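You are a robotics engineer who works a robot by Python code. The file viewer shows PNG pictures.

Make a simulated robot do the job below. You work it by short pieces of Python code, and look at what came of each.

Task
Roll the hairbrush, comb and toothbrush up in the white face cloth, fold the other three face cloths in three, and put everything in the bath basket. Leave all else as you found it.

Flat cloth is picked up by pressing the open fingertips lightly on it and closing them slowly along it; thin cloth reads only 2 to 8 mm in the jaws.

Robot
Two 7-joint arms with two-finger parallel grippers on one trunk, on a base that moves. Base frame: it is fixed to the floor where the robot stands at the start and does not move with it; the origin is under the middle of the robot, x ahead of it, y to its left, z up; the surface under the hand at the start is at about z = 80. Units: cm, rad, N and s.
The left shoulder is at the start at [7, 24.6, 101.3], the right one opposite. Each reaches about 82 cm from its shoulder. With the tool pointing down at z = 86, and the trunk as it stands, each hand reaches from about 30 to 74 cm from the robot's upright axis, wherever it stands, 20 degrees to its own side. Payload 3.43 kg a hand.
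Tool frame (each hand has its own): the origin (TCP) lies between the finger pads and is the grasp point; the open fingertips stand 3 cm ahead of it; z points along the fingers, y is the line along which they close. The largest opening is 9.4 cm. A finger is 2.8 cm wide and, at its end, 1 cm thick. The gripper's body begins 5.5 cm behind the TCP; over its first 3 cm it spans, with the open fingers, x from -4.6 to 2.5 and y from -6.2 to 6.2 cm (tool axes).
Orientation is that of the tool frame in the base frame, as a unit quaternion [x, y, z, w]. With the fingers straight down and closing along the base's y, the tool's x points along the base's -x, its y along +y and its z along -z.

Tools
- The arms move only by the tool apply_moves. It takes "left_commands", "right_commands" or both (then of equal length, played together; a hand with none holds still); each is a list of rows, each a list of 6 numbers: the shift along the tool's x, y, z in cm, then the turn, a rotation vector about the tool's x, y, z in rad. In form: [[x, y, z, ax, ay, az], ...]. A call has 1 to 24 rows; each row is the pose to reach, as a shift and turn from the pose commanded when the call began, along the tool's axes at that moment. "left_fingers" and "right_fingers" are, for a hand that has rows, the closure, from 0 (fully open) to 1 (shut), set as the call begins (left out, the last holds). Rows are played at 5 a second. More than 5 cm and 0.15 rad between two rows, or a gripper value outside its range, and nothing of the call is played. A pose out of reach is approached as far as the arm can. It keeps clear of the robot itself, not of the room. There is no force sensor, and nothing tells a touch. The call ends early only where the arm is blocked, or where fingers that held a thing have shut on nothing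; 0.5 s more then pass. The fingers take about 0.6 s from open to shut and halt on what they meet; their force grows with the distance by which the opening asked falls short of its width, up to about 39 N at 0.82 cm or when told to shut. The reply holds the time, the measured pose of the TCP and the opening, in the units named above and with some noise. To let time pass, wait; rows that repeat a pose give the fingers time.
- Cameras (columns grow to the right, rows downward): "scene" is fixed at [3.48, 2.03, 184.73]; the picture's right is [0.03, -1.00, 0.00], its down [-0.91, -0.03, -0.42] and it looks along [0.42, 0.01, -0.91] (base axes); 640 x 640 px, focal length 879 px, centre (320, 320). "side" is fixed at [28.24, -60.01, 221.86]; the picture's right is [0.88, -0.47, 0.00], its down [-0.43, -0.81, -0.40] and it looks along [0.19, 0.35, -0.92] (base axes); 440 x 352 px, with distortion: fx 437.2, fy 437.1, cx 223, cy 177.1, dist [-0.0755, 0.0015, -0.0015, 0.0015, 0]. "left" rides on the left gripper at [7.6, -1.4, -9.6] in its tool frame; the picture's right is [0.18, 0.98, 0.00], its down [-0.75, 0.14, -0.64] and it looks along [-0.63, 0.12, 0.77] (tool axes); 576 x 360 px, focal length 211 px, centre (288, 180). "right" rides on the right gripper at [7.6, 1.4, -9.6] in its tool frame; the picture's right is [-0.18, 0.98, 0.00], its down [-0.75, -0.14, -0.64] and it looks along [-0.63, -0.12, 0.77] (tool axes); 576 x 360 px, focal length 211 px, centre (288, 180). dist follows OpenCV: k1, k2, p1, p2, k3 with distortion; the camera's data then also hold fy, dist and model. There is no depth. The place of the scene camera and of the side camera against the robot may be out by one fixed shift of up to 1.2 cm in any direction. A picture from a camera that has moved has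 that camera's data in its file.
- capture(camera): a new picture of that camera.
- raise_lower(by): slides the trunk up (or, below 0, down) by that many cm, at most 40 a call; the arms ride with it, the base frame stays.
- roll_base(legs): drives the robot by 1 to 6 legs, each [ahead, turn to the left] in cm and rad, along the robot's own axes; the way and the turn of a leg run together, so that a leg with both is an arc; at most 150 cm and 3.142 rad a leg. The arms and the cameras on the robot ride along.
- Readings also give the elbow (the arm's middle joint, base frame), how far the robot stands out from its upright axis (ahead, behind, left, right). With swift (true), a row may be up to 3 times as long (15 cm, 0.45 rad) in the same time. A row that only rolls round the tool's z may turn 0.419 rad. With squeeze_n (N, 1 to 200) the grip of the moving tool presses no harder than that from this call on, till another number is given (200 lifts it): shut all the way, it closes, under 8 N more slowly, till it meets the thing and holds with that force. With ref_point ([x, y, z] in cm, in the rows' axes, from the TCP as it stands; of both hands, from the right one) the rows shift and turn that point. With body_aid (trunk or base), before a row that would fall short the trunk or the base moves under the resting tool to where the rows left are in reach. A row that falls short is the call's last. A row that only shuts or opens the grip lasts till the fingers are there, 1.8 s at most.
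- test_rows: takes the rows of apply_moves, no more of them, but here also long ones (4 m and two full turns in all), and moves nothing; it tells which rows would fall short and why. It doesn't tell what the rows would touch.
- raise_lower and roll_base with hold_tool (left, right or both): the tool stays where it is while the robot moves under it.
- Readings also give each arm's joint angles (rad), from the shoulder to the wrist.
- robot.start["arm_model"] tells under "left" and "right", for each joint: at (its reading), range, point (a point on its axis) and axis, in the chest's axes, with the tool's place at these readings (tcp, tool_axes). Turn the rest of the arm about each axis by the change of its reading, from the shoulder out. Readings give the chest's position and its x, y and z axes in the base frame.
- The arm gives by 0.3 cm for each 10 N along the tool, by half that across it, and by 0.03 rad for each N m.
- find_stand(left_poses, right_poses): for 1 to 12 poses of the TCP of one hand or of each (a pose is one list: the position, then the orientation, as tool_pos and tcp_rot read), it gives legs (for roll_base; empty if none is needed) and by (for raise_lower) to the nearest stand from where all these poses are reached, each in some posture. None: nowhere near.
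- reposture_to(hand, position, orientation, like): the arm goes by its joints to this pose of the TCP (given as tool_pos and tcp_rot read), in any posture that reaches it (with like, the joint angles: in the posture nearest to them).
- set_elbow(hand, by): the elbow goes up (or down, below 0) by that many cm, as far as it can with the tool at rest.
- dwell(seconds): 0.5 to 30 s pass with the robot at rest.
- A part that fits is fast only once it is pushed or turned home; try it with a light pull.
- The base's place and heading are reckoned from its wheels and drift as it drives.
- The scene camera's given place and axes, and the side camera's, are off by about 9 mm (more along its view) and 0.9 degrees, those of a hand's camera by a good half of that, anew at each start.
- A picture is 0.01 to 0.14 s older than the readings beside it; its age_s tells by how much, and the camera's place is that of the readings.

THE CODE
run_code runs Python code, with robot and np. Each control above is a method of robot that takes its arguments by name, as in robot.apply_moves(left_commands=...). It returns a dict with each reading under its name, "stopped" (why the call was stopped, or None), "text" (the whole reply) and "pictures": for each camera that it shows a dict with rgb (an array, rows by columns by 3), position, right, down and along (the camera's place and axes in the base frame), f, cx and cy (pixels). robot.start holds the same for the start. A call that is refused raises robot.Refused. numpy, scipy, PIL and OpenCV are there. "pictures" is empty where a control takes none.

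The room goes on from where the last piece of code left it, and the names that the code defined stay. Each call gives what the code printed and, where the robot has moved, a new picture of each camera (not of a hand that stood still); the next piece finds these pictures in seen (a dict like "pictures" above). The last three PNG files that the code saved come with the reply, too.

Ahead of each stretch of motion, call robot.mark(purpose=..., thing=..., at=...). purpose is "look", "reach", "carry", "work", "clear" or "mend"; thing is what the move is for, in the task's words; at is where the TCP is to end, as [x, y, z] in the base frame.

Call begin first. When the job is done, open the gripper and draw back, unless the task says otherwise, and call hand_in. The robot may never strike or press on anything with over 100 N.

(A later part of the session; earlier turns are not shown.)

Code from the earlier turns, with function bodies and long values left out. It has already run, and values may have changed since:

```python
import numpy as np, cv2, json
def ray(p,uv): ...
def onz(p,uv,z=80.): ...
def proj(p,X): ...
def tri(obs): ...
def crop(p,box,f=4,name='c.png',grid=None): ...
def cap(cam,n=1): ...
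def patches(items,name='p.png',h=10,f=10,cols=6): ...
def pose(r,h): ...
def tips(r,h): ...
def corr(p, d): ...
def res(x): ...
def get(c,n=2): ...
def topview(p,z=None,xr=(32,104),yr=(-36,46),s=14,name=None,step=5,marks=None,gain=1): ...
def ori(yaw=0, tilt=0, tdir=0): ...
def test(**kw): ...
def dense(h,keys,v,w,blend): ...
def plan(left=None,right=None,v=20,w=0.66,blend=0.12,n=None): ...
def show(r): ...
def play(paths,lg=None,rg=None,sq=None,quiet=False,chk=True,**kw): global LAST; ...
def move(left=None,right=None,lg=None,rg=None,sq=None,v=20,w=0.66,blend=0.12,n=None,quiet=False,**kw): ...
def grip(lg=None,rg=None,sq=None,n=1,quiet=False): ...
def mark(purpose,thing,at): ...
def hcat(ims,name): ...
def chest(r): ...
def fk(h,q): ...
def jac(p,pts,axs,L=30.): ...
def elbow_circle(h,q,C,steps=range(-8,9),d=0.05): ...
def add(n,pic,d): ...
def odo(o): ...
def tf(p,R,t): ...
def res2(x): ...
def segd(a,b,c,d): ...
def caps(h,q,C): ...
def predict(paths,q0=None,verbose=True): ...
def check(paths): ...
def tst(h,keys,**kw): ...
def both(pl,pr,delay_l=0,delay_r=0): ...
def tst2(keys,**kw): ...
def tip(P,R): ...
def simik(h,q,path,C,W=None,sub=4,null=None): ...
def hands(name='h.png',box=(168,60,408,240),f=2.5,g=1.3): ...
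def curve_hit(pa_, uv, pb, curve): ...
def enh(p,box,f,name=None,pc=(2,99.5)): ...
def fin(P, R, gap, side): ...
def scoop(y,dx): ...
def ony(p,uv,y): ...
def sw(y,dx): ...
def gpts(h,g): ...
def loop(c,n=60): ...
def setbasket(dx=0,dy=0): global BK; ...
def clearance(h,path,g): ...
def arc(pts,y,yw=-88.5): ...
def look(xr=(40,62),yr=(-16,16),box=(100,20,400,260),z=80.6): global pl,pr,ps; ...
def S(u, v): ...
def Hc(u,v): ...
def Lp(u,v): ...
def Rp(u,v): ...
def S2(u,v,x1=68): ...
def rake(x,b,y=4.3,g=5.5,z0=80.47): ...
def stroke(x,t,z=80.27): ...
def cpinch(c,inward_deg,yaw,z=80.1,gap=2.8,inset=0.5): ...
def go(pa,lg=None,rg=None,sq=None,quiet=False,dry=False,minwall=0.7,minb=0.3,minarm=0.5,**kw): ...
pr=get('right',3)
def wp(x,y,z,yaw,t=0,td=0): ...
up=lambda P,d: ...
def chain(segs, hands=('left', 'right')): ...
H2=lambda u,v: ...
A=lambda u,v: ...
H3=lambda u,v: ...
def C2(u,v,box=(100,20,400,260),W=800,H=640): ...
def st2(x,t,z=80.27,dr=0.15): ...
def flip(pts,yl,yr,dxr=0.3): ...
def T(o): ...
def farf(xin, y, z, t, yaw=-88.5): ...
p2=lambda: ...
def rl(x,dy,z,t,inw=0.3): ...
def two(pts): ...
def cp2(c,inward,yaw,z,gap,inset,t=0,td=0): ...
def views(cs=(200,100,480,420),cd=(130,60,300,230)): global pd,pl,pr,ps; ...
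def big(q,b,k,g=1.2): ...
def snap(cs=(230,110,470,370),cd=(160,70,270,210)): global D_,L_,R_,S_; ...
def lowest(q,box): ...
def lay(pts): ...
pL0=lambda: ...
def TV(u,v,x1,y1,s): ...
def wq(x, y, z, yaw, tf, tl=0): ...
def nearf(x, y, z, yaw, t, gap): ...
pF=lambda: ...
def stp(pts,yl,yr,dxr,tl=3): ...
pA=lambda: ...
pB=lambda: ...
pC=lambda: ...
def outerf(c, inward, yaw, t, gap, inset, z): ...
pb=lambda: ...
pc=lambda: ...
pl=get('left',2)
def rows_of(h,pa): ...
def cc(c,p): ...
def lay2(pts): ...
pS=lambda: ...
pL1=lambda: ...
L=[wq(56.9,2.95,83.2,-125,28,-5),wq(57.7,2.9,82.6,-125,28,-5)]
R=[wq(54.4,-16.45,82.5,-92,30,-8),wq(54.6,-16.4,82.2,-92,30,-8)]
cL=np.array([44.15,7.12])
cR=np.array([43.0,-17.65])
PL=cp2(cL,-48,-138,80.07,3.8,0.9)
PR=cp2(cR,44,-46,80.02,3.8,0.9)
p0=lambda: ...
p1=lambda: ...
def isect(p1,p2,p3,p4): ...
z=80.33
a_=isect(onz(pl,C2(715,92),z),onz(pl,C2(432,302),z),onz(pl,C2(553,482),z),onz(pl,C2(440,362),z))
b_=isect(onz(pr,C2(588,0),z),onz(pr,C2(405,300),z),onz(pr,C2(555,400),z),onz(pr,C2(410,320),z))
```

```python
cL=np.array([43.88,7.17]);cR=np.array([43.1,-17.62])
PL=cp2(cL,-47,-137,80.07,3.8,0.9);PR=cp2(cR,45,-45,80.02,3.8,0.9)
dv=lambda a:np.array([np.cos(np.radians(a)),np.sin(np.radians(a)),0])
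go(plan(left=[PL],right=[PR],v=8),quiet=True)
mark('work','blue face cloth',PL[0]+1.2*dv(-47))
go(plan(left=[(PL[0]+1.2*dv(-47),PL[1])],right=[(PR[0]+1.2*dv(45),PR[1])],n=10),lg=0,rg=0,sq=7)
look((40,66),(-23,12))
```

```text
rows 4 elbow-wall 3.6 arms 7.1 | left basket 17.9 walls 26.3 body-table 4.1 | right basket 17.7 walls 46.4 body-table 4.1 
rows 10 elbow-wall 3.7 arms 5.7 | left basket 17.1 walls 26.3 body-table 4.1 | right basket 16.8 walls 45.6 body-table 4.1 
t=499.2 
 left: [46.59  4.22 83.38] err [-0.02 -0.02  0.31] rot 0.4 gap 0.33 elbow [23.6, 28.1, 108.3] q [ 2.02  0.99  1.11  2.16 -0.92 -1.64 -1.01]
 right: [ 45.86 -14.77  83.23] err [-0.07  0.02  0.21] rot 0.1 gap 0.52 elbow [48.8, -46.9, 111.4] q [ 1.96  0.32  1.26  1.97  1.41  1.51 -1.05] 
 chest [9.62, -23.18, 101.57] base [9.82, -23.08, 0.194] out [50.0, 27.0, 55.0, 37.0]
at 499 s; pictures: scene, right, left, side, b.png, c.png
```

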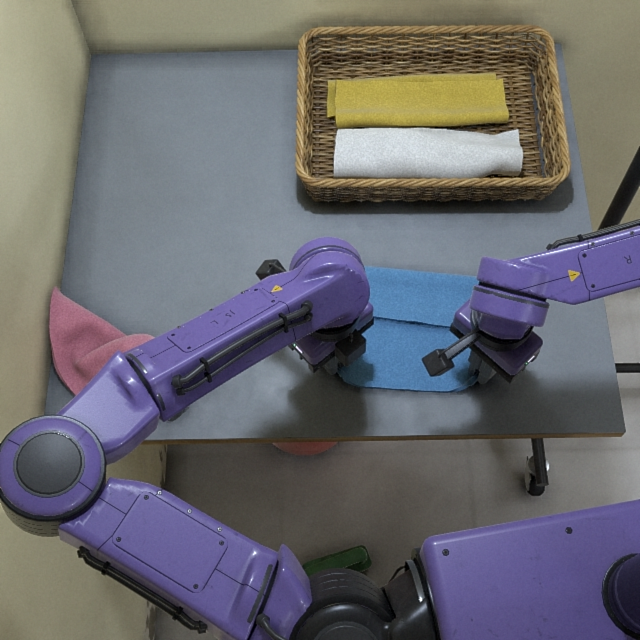

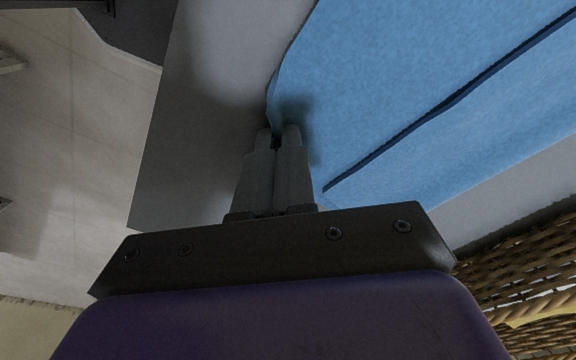

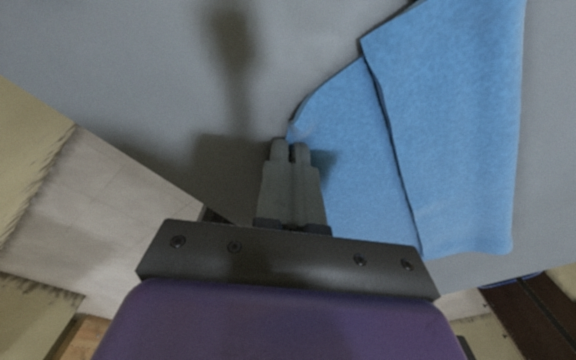

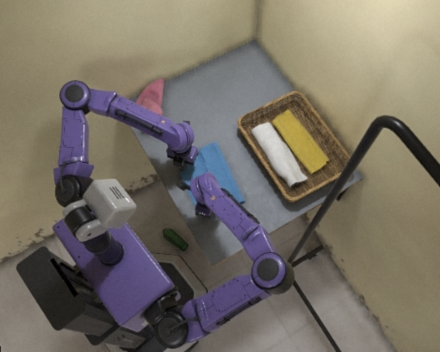

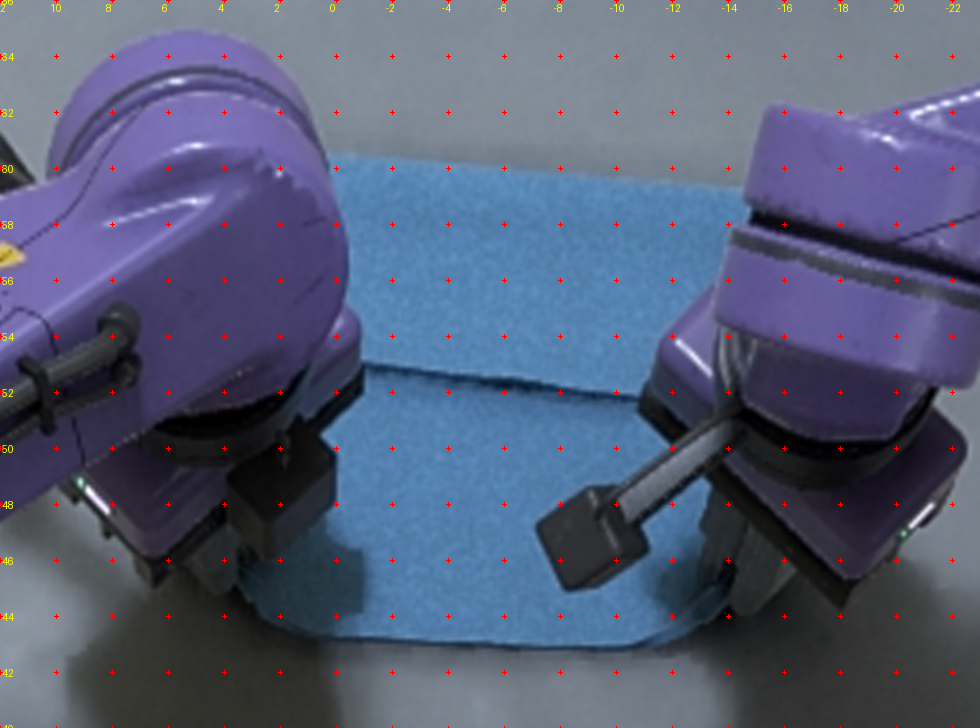

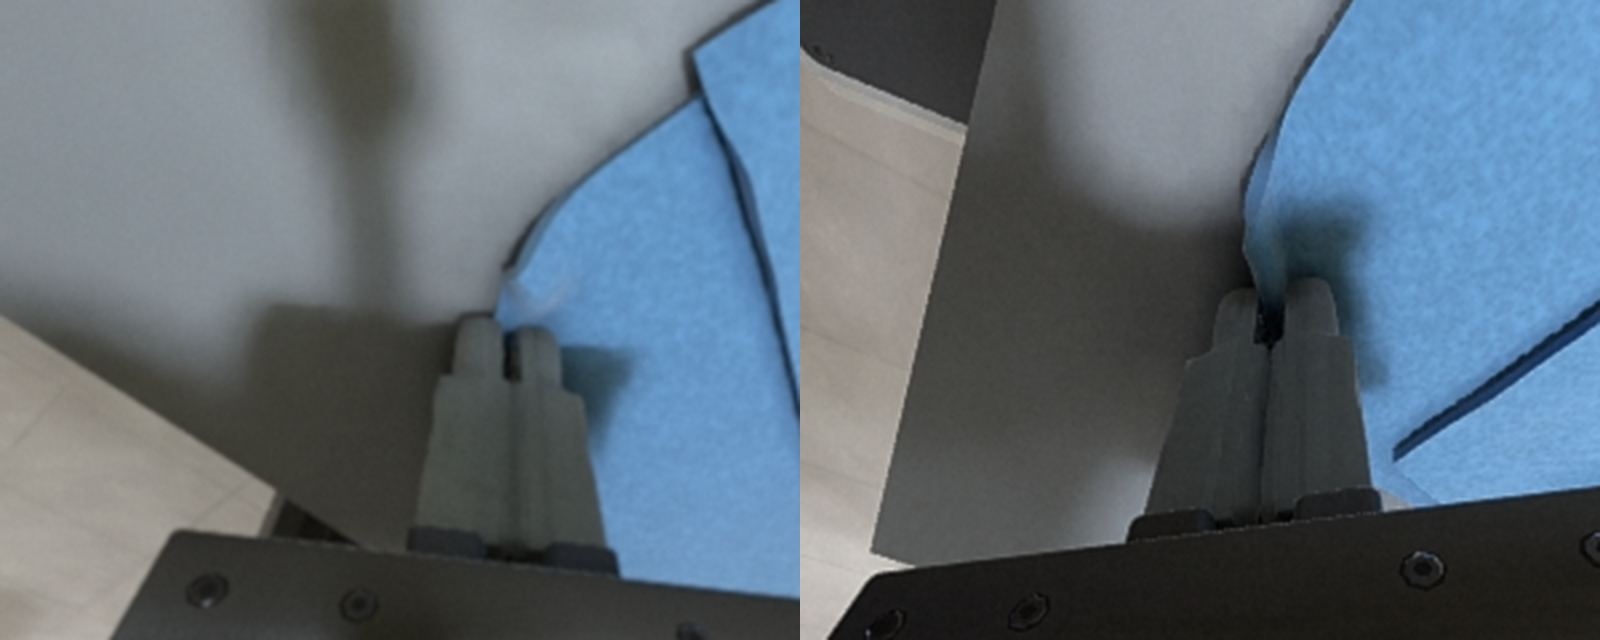

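```python
pl=get('left',4);ps=get('scene',4)
hcat([big(pl,(255,95,335,175),10,1.6),big(ps,(305,340,375,410),800/70,1.6)],'a.png')
```

```text
at 499 s; pictures: a.png
```

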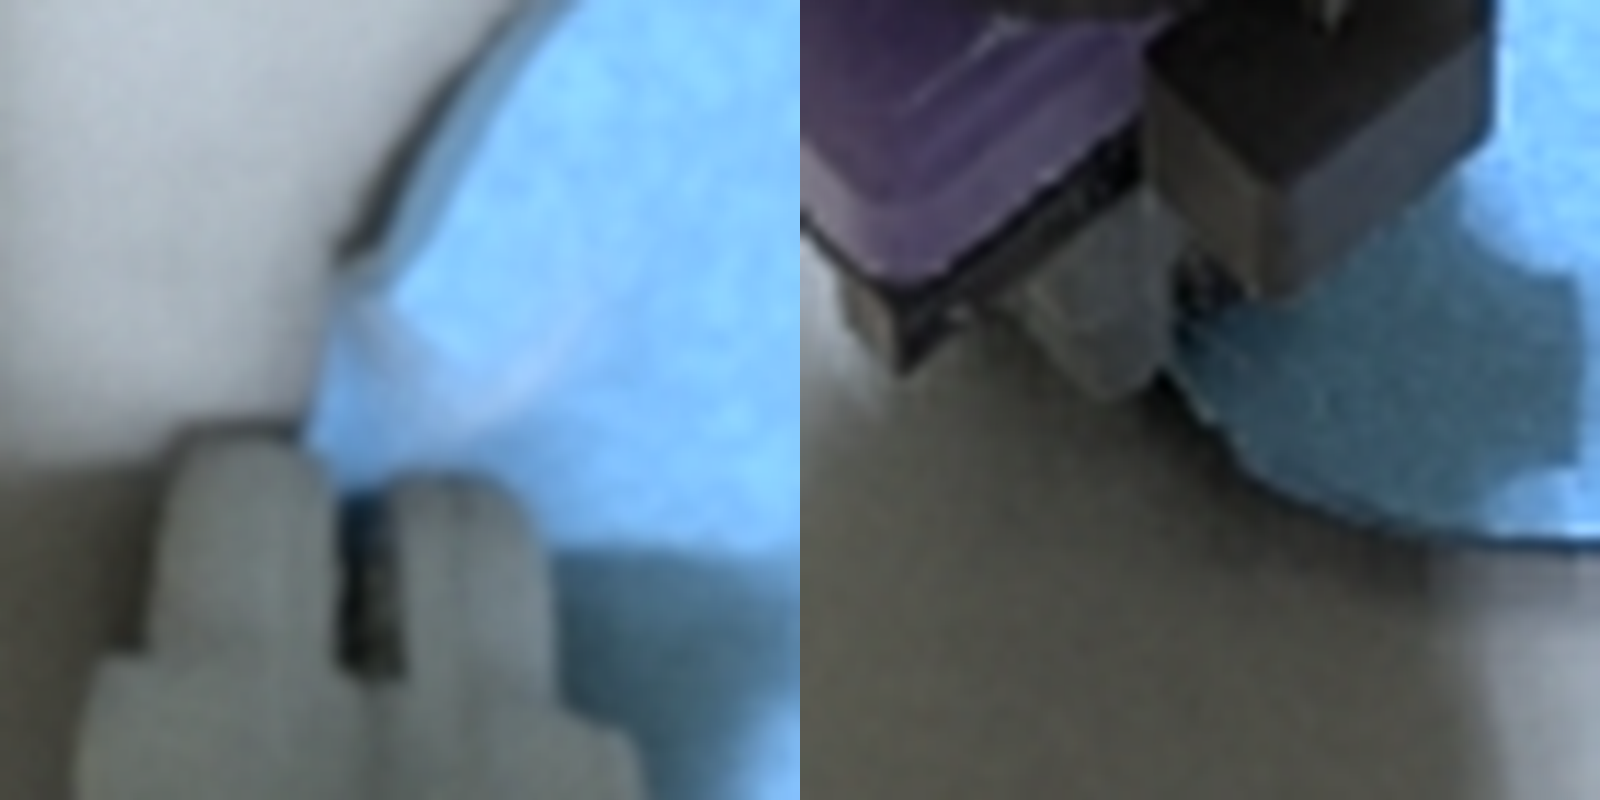

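```python
pts=[(46.7,45.9,81.4,0,0,4),(48.0,47.1,84.2,13,0,12),(50.8,49.6,85.8,30,-3,17),(53.9,52.4,85.6,48,-9,17),(56.0,54.4,84.3,63,-16,13),(57.2,55.5,82.9,74,-22,9)]
FL=[wq(xl,4.22-0.02*i,z,-134+dy,tf,-tl) for i,(xl,xr_,z,dy,tf,tl) in enumerate(pts)]
FR=[wq(xr_,-14.85-0.05*i,z,-47-dy,tf,tl) for i,(xl,xr_,z,dy,tf,tl) in enumerate(pts)]
go(plan(FL,FR,v=9,w=0.6),dry=True)
mark('work','blue face cloth',FL[-1][0])
go(plan(FL[:2],FR[:2],v=8,w=0.6),lg=0,rg=0,sq=20)
look((40,66),(-23,12))
```

```text
rows 16 elbow-wall 3.4 arms 6.2 | left basket 3.3 walls 22.1 body-table 4.6 | right basket 6.1 walls 30.6 body-table 4.5 
rows 5 elbow-wall 3.2 arms 6.2 | left basket 16.7 walls 23.4 body-table 4.5 | right basket 16.8 walls 45.9 body-table 4.5 
t=500.7 
 left: [48.04  4.8  87.21] err [ 0.04 -0.02  0.08] rot 0.1 gap 0.3 elbow [21.3, 29.0, 108.0] q [ 2.07  1.08  1.15  2.07 -0.72 -1.61 -0.92]
 right: [ 47.13 -15.52  87.08] err [ 0.03  0.   -0.05] rot 0.2 gap 0.48 elbow [48.2, -52.7, 110.6] q [ 1.95  0.52  1.35  2.07  1.42  1.41 -0.8 ] 
 chest [9.73, -23.16, 101.38] base [9.82, -23.08, 0.194] out [50.0, 27.0, 56.0, 43.0]
at 501 s; pictures: scene, right, left, side, b.png, c.png
```

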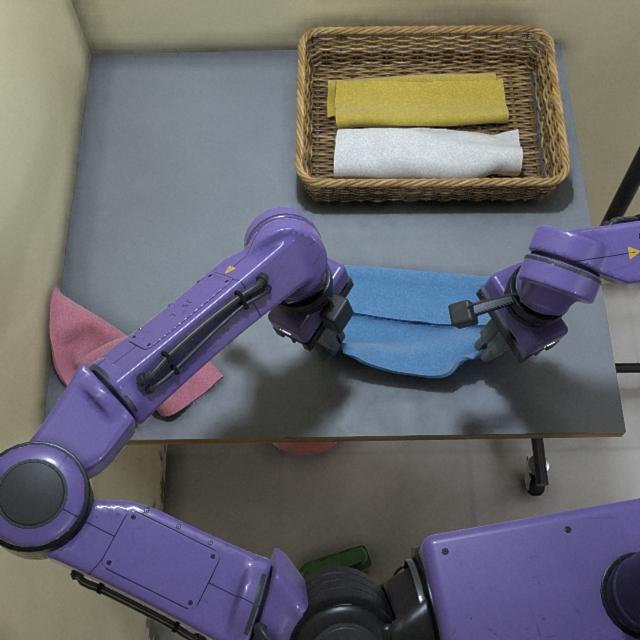

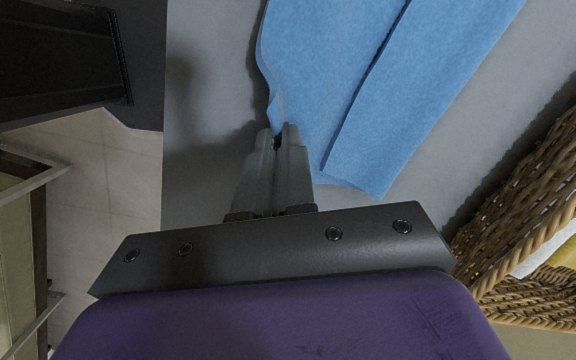

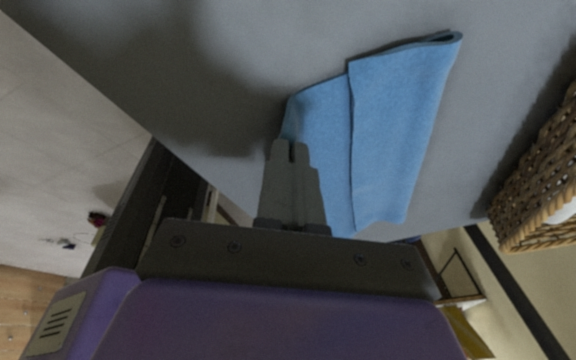

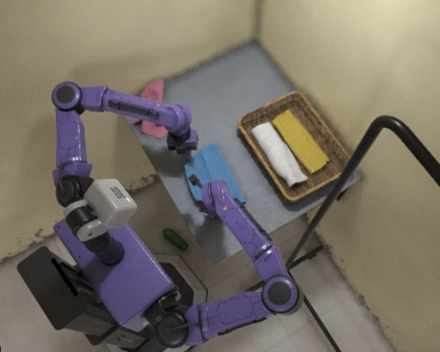

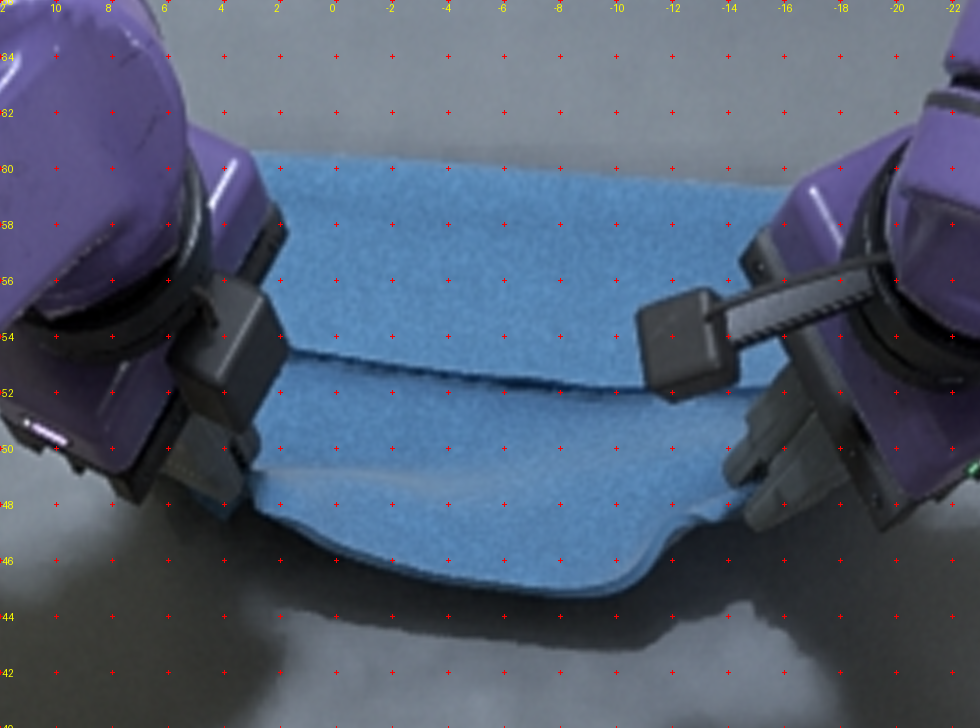

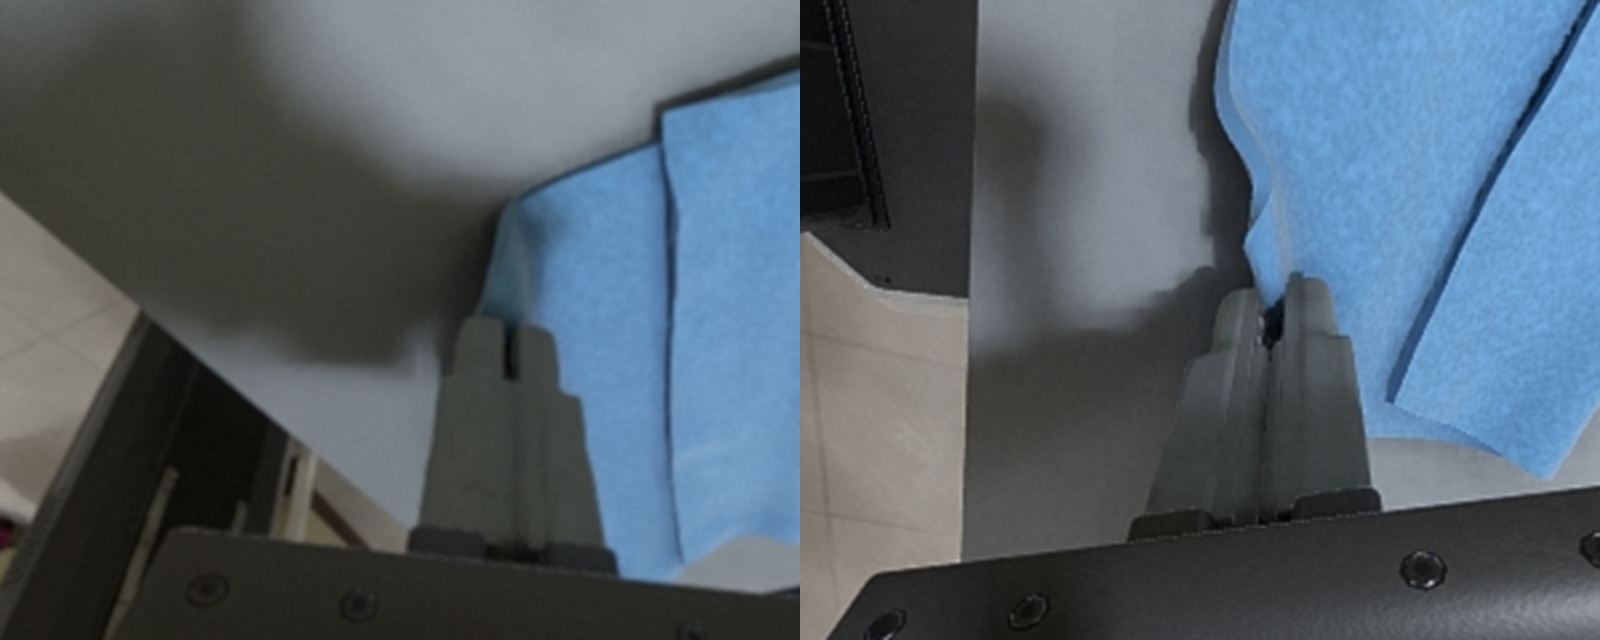

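```python
pd=get('side',3)
hcat([big(pl,(245,70,365,190),5,1.6),big(ps,(310,315,370,375),10,1.7),big(pd,(170,140,210,180),15,1.4)],'a.png')
```

```text
at 501 s; pictures: a.png
```

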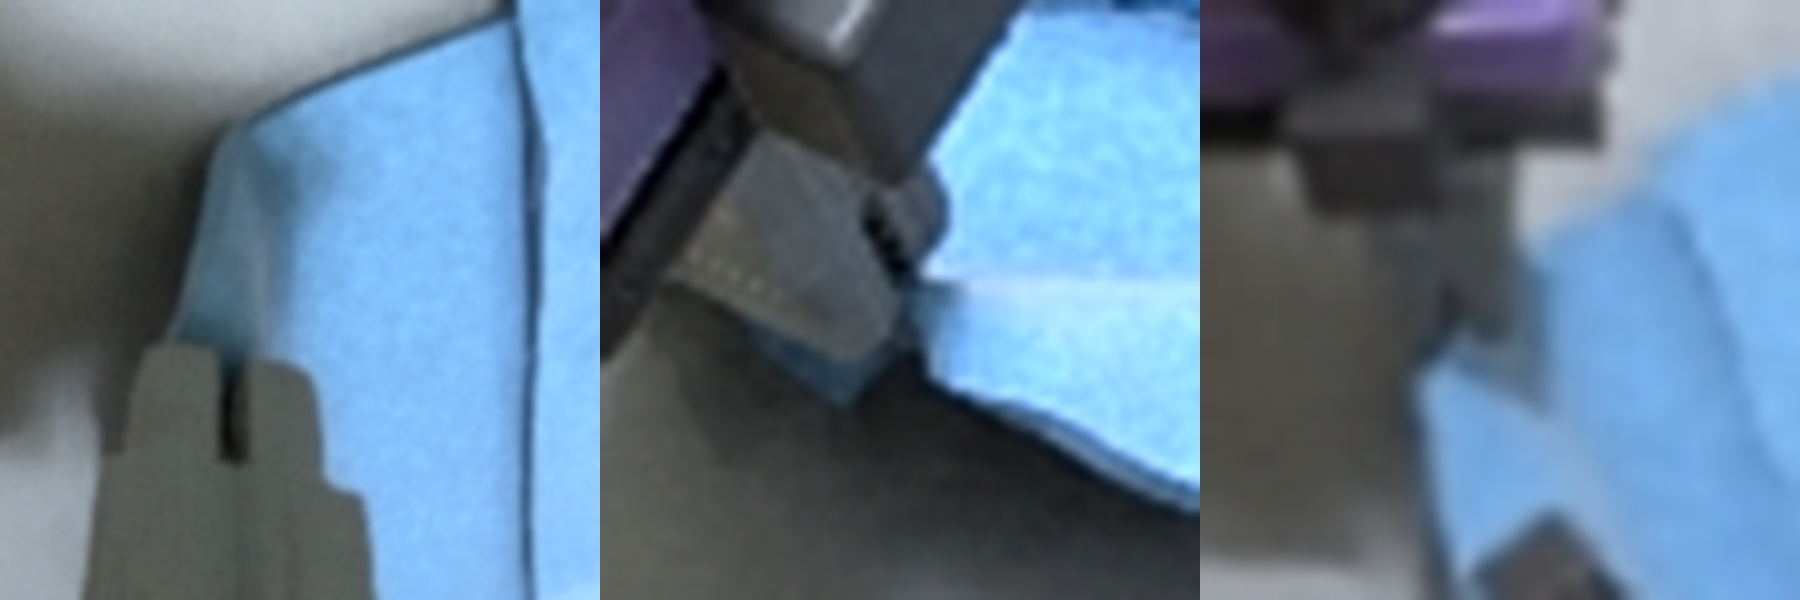

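```python
pts=[(50.9,49.6,85.8,30,-3,17),(54.2,52.4,85.7,48,-9,17),(56.5,54.4,84.4,63,-16,13),(57.7,55.5,83.0,74,-22,9)]
FL=[wq(xl,4.2,z,-134+dy,tf,-tl) for i,(xl,xr_,z,dy,tf,tl) in enumerate(pts)]
FR=[wq(xr_,-14.95-0.05*i,z,-47-dy,tf,tl) for i,(xl,xr_,z,dy,tf,tl) in enumerate(pts)]
go(plan(FL,FR,v=9,w=0.6))
look((44,68),(-23,12))
```

```text
rows 13 elbow-wall 3.3 arms 9.6 | left basket 3.0 walls 22.0 body-table 5.9 | right basket 6.1 walls 30.6 body-table 5.9 
t=503.7 
 left: [58.88  4.67 85.86] err [0.06 0.01 0.11] rot 0.4 gap 0.26 elbow [34.7, 17.1, 111.4] q [ 2.01  0.43  0.87  1.23 -0.1  -1.93 -0.08]
 right: [ 56.59 -15.55  85.66] err [-0.03  0.01 -0.09] rot 0.3 gap 0.48 elbow [49.9, -48.8, 107.1] q [ 1.8   0.39  1.31  1.47  1.71  1.71 -0.38] 
 chest [9.73, -23.16, 101.4] base [9.82, -23.08, 0.194] out [67.0, 27.0, 43.0, 40.0]
at 504 s; pictures: scene, right, left, side, b.png, c.png
```

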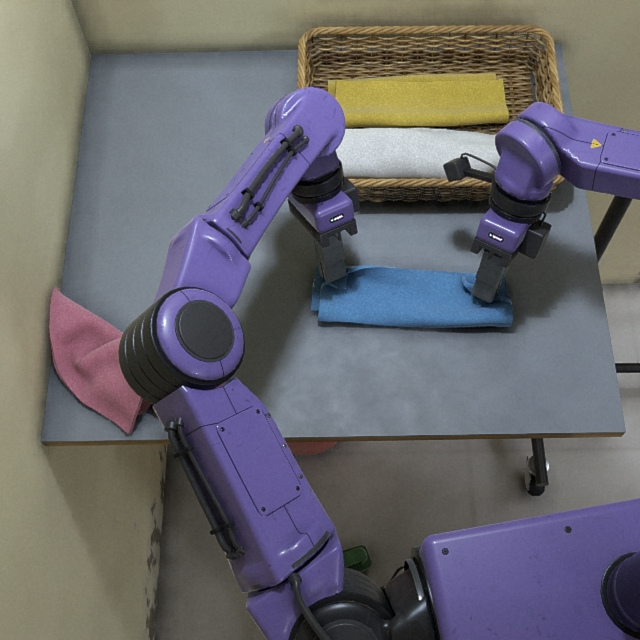

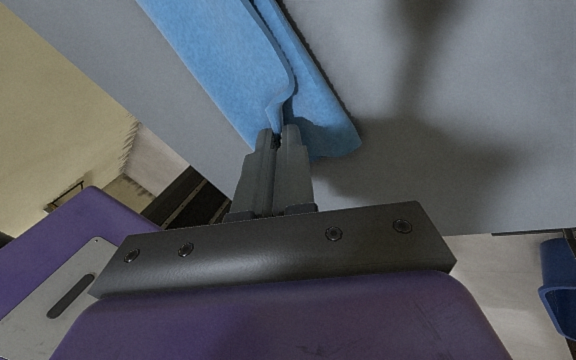

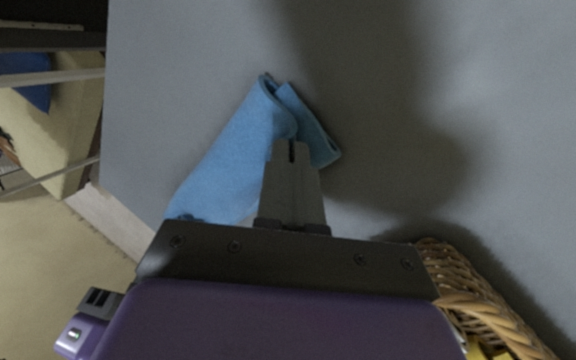

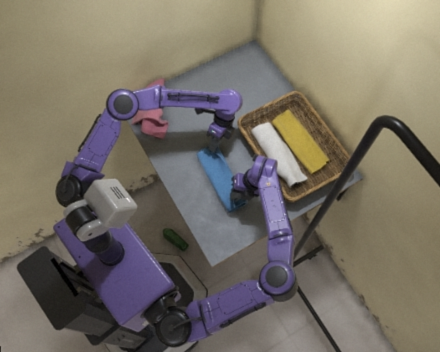

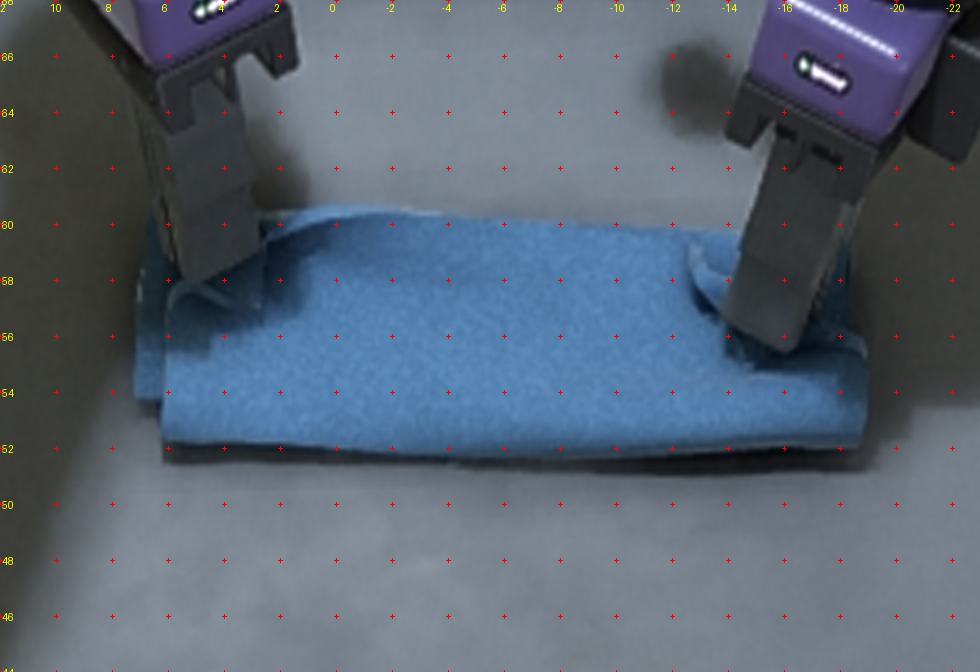

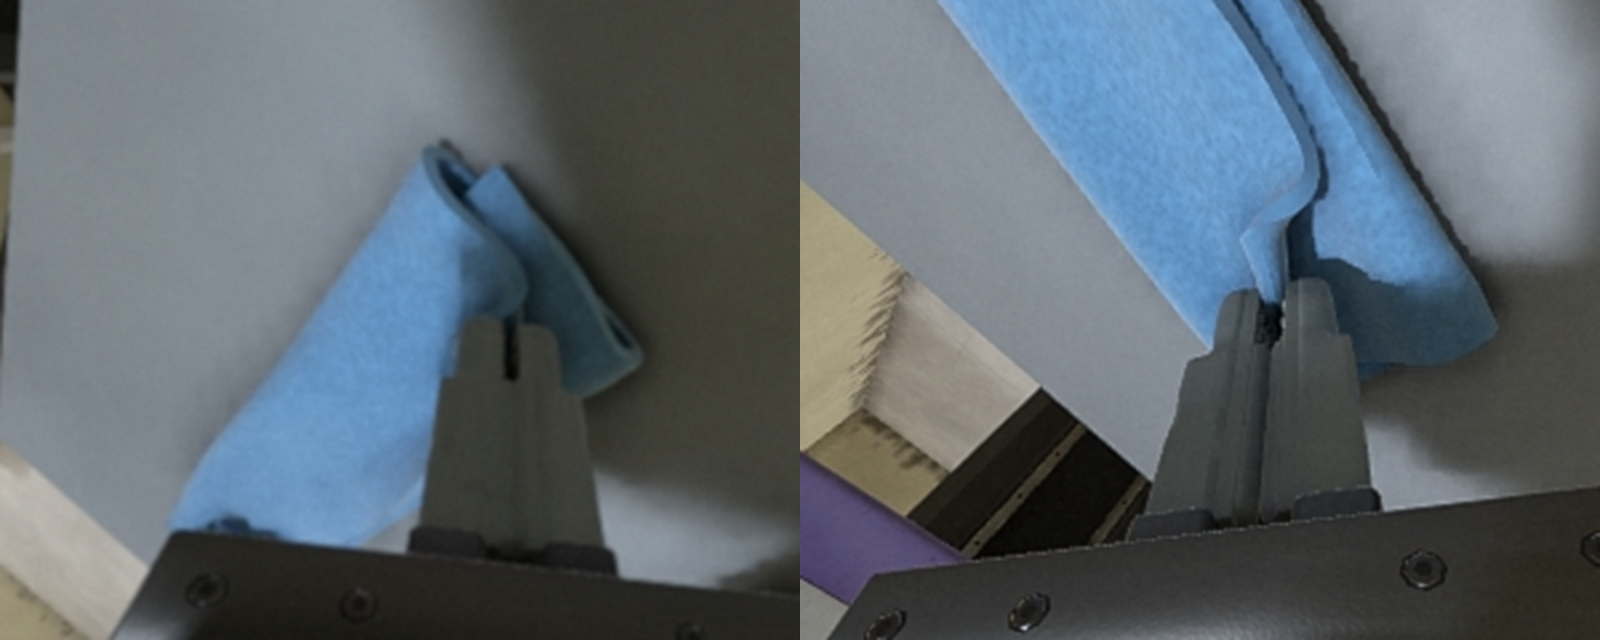

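```python
mark('clear','blue face cloth',[59,5.5,89])
go(plan(left=[wq(57.9,4.5,82.9,-60,-22,-9)],right=[wq(55.8,-15.0,82.8,-121,-22,9)],n=1),quiet=True)
go(plan(left=[wq(58.3,4.9,82.8,-60,-20,-8)],right=[wq(56.3,-15.6,82.8,-121,-20,8)],n=2),lg=2.0,rg=2.0,quiet=True)
go(plan(left=[wq(59.9,6.3,83.1,-62,-14,-6),wq(58.6,5.4,86.0,-82,-5,-4)],right=[wq(58.2,-17.4,83.1,-119,-14,6),wq(57.6,-17.2,86.0,-99,-5,4)],v=10))
look((44,68),(-23,12))
```

```text
rows 1 elbow-wall 15.7 arms 9.9 | left basket 2.7 walls 25.2 body-table 5.8 | right basket 5.7 walls 30.3 body-table 5.7 
rows 2 elbow-wall 15.4 arms 10.2 | left basket 2.7 walls 25.1 body-table 5.5 | right basket 5.6 walls 30.4 body-table 5.5 
rows 6 elbow-wall 11.4 arms 9.3 | left basket 2.9 walls 24.0 body-table 5.8 | right basket 5.5 walls 30.6 body-table 5.8 
t=506.9 
 left: [58.94  5.67 89.09] err [0.08 0.06 0.11] rot 0.5 gap 1.96 elbow [30.5, 21.3, 113.1] q [ 2.12  0.62  0.99  1.52 -0.49 -1.7  -0.41]
 right: [ 57.88 -17.36  88.91] err [ 0.02  0.05 -0.07] rot 0.1 gap 2.0 elbow [48.5, -50.2, 111.4] q [ 1.97  0.43  1.27  1.63  1.53  1.66 -0.62] 
 chest [9.73, -23.14, 101.49] base [9.82, -23.08, 0.194] out [62.0, 27.0, 48.0, 41.0]
at 507 s; pictures: scene, right, left, side, b.png, c.png
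```

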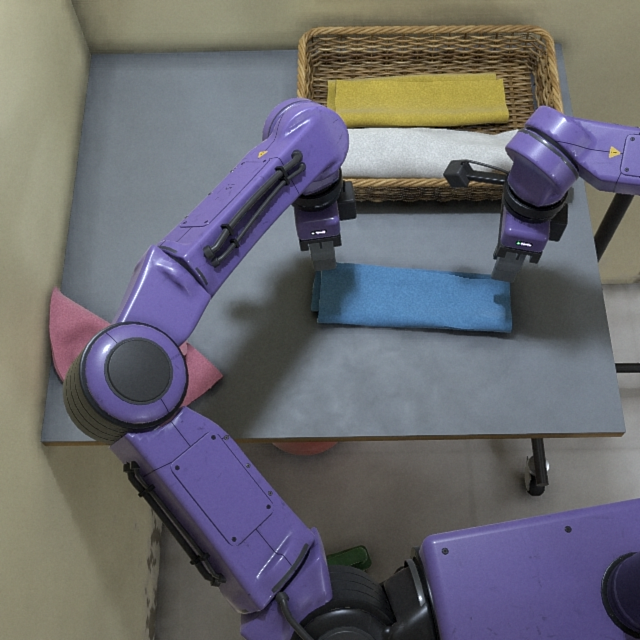

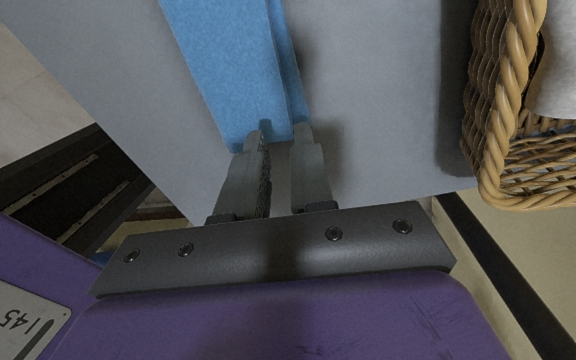

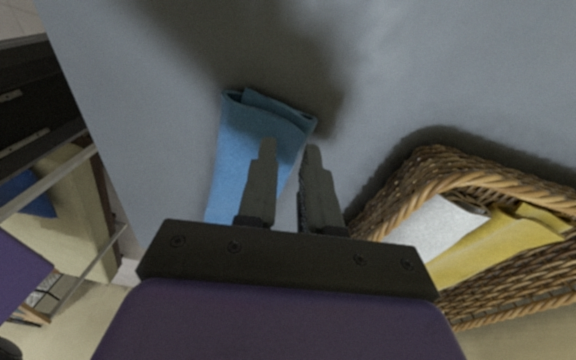

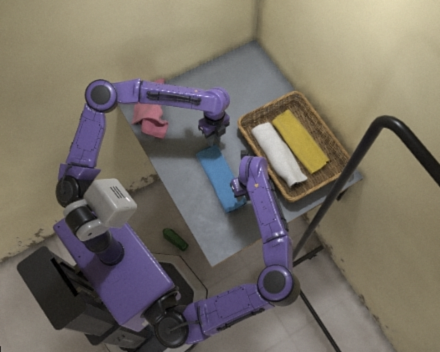

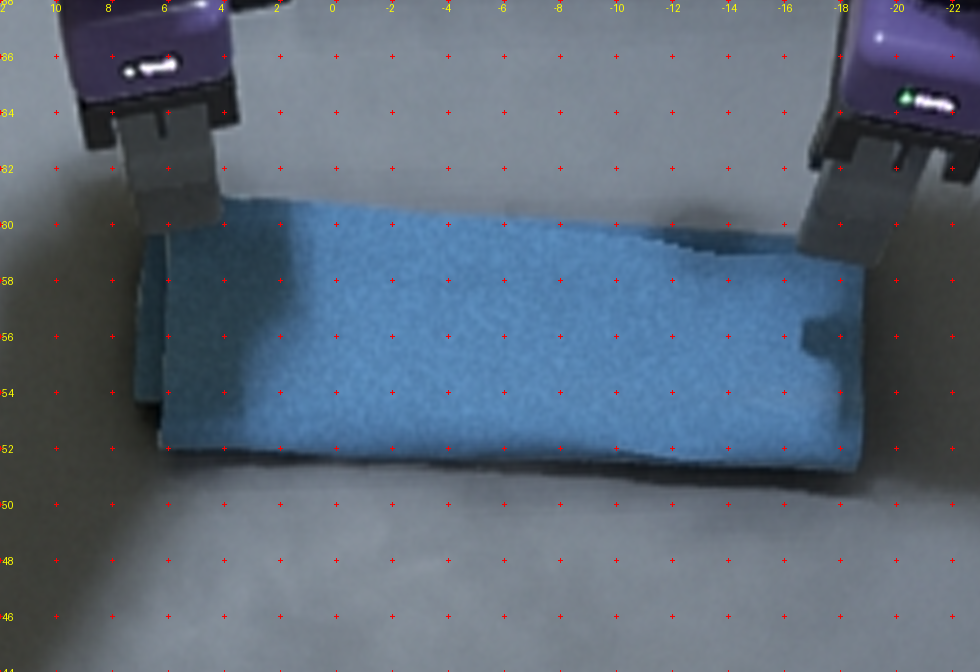

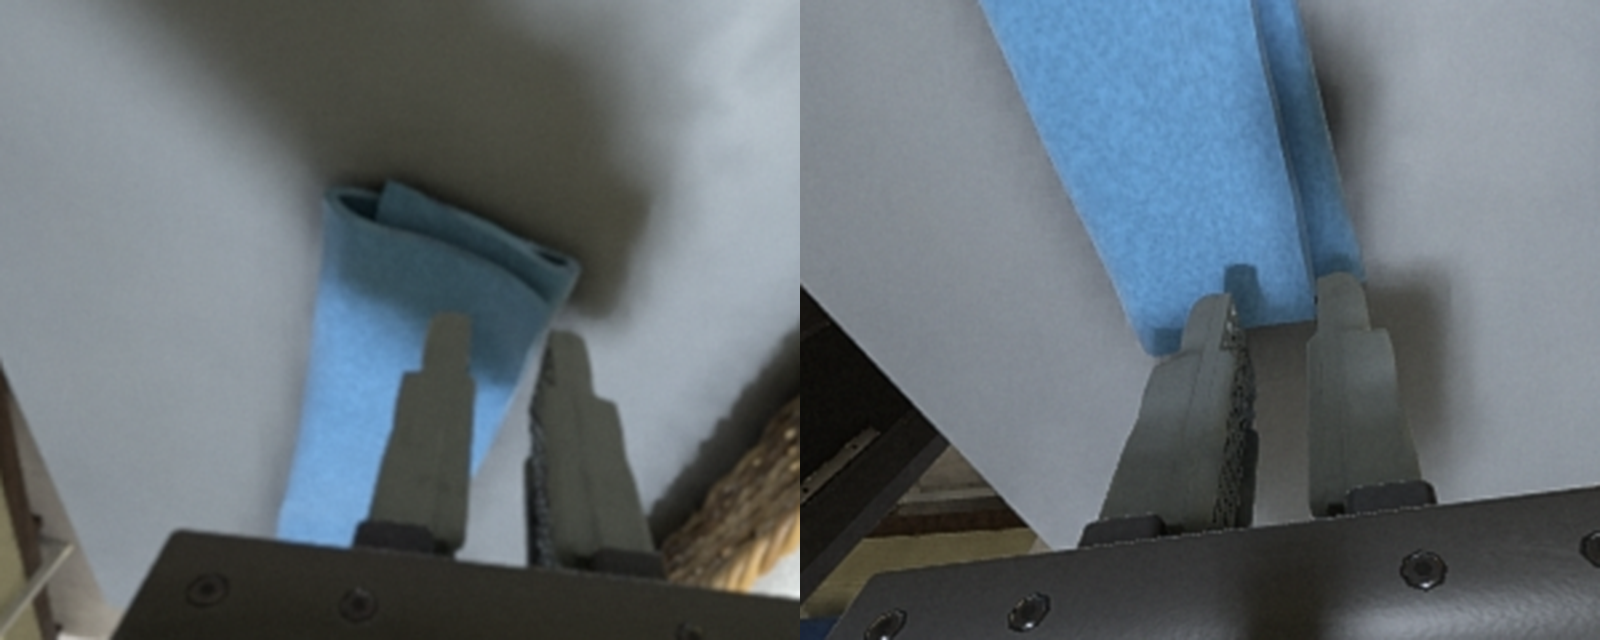

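```python
print('L near',[onz(pl,C2(*uv),80.8).round(2) for uv in ((324,200),(316,310))],'far',[onz(pl,C2(*uv),80.7).round(2) for uv in ((581,270),(530,365))])
print('R near',[onz(pr,C2(*uv),80.8).round(2) for uv in ((345,350),(280,210))],'far',[onz(pr,C2(*uv),80.7).round(2) for uv in ((562,265),(535,160))], 'end',onz(pr,C2(480,324),81.2).round(2))
def TV(u,v,x1=68,y1=12,s=28): return np.ravel(proj(ps,np.array([x1-v/s,y1-u/s,80.6])))[:2]
print([onz(ps,TV(*uv),80.7).round(2) for uv in ((220,455),(790,480),(240,199),(790,236))])
```

```text
L near [array([51.93,  5.89, 80.8 ]), array([52.03,  1.55, 80.8 ])] far [array([60.69,  6.54, 80.7 ]), array([60.43,  2.13, 80.7 ])]
R near [array([ 50.79, -18.72,  80.8 ]), array([ 51.26, -13.41,  80.8 ])] far [array([ 59.57, -17.86,  80.7 ]), array([ 59.65, -14.51,  80.7 ])] end [ 56.32 -18.92  81.2 ]
[array([51.71,  4.15, 80.7 ]), array([ 50.82, -16.19,  80.7 ]), array([60.84,  3.43, 80.7 ]), array([ 59.52, -16.19,  80.7 ])]
at 507 s; pictures: none, as the robot has not moved
```

```python
GL=wq(56.28,3.8,80.25,-92,0,-3);GR=wq(55.23,-16.3,80.22,-93,0,3)
mark('reach','blue face cloth',GL[0])
go(plan(left=[up(GL,3.8),up(GL,2.2)],right=[up(GR,3.8),up(GR,2.2)],v=9),lg=9.4,rg=9.4,quiet=True)
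go(plan(left=[GL],right=[GR],v=6))
look((44,68),(-23,12))
```

```text
rows 5 elbow-wall 9.2 arms 6.0 | left basket 4.8 walls 24.2 body-table 6.4 | right basket 6.1 walls 35.3 body-table 6.4 
rows 4 elbow-wall 9.2 arms 6.0 | left basket 6.5 walls 25.4 body-table 4.2 | right basket 7.9 walls 38.3 body-table 4.2 
t=509.8 
 left: [56.34  3.99 83.36] err [0.06 0.03 0.11] rot 0.3 gap 9.4 elbow [29.5, 23.4, 110.9] q [ 2.05  0.71  1.    1.75 -0.78 -1.48 -0.5 ]
 right: [ 55.2  -16.48  83.11] err [-0.03 -0.02 -0.11] rot 0.1 gap 9.4 elbow [49.1, -49.6, 109.7] q [ 1.91  0.41  1.23  1.77  1.41  1.51 -0.49] 
 chest [9.72, -23.16, 101.4] base [9.82, -23.08, 0.194] out [58.0, 27.0, 50.0, 40.0]
at 510 s; pictures: scene, right, left, side, b.png, c.png
```

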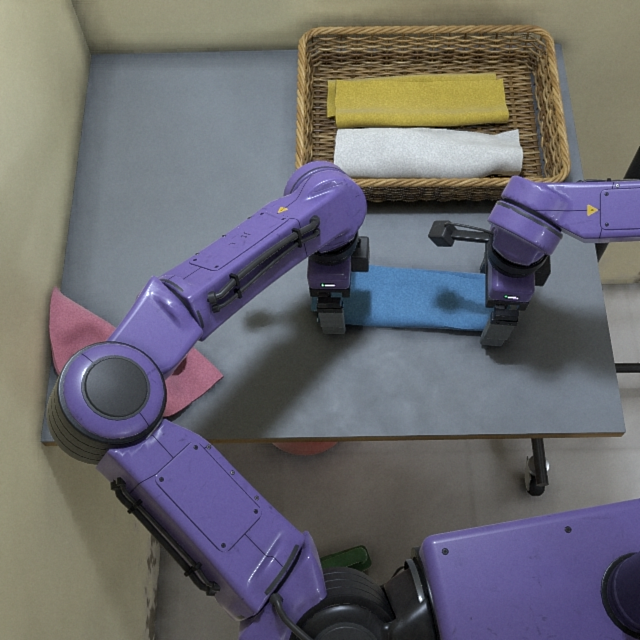

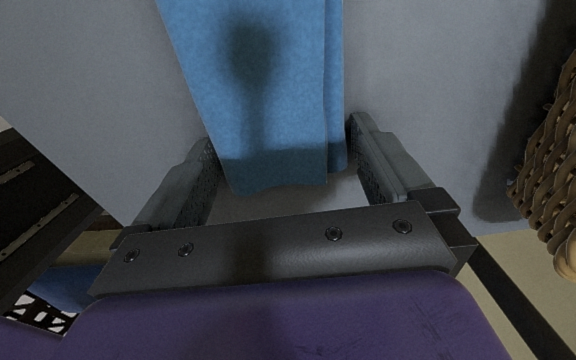

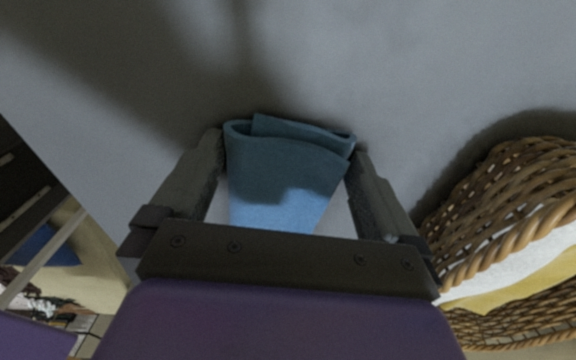

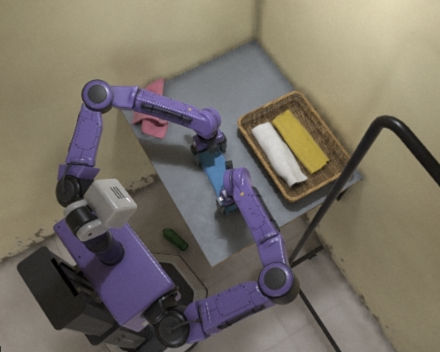

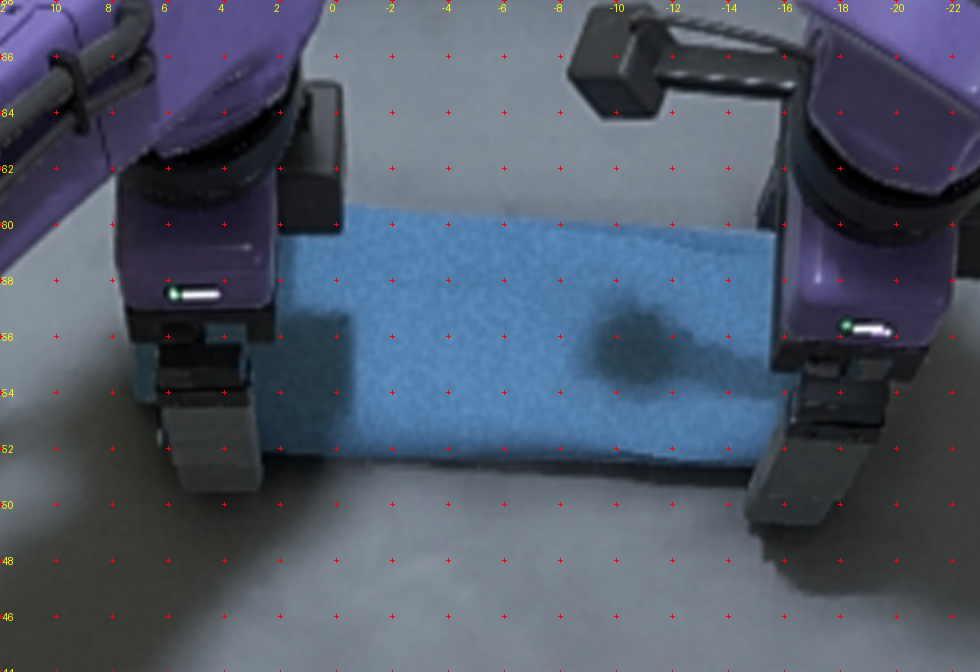

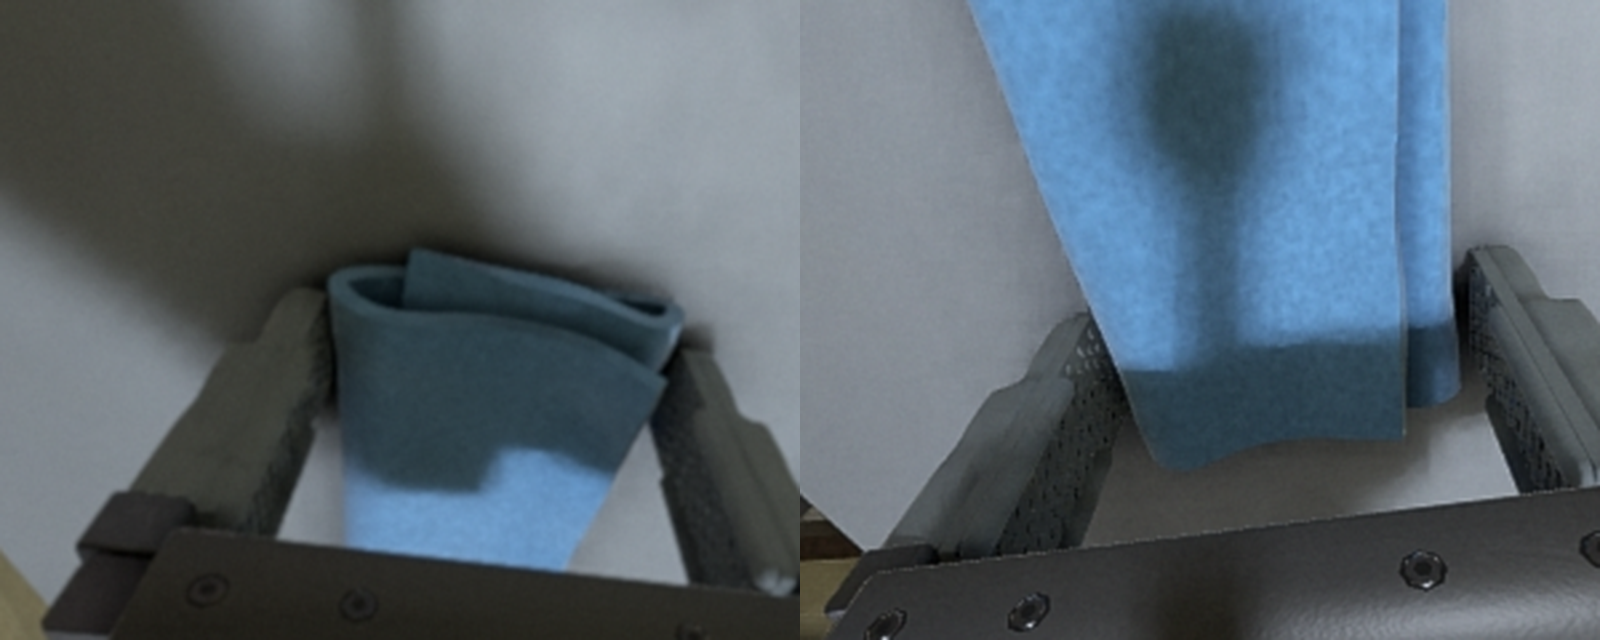

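```python
mark('carry','blue face cloth',[85.2,2,86.8])
grip(lg=0,rg=0,sq=7.5)
look((44,68),(-23,12))
```

```text
t=515.1 
 left: [56.31  3.96 83.39] err [0.03 0.   0.14] rot 0.2 gap 2.15 elbow [29.5, 23.3, 111.0] q [ 2.06  0.71  0.99  1.75 -0.78 -1.48 -0.5 ]
 right: [ 55.25 -16.46  83.21] err [ 0.02 -0.   -0.01] rot 0.1 gap 2.33 elbow [49.1, -49.6, 109.7] q [ 1.91  0.41  1.23  1.77  1.41  1.51 -0.49] 
 chest [9.7, -23.18, 101.4] base [9.82, -23.08, 0.194] out [57.0, 27.0, 50.0, 40.0]
at 515 s; pictures: scene, right, left, side, b.png, c.png
```

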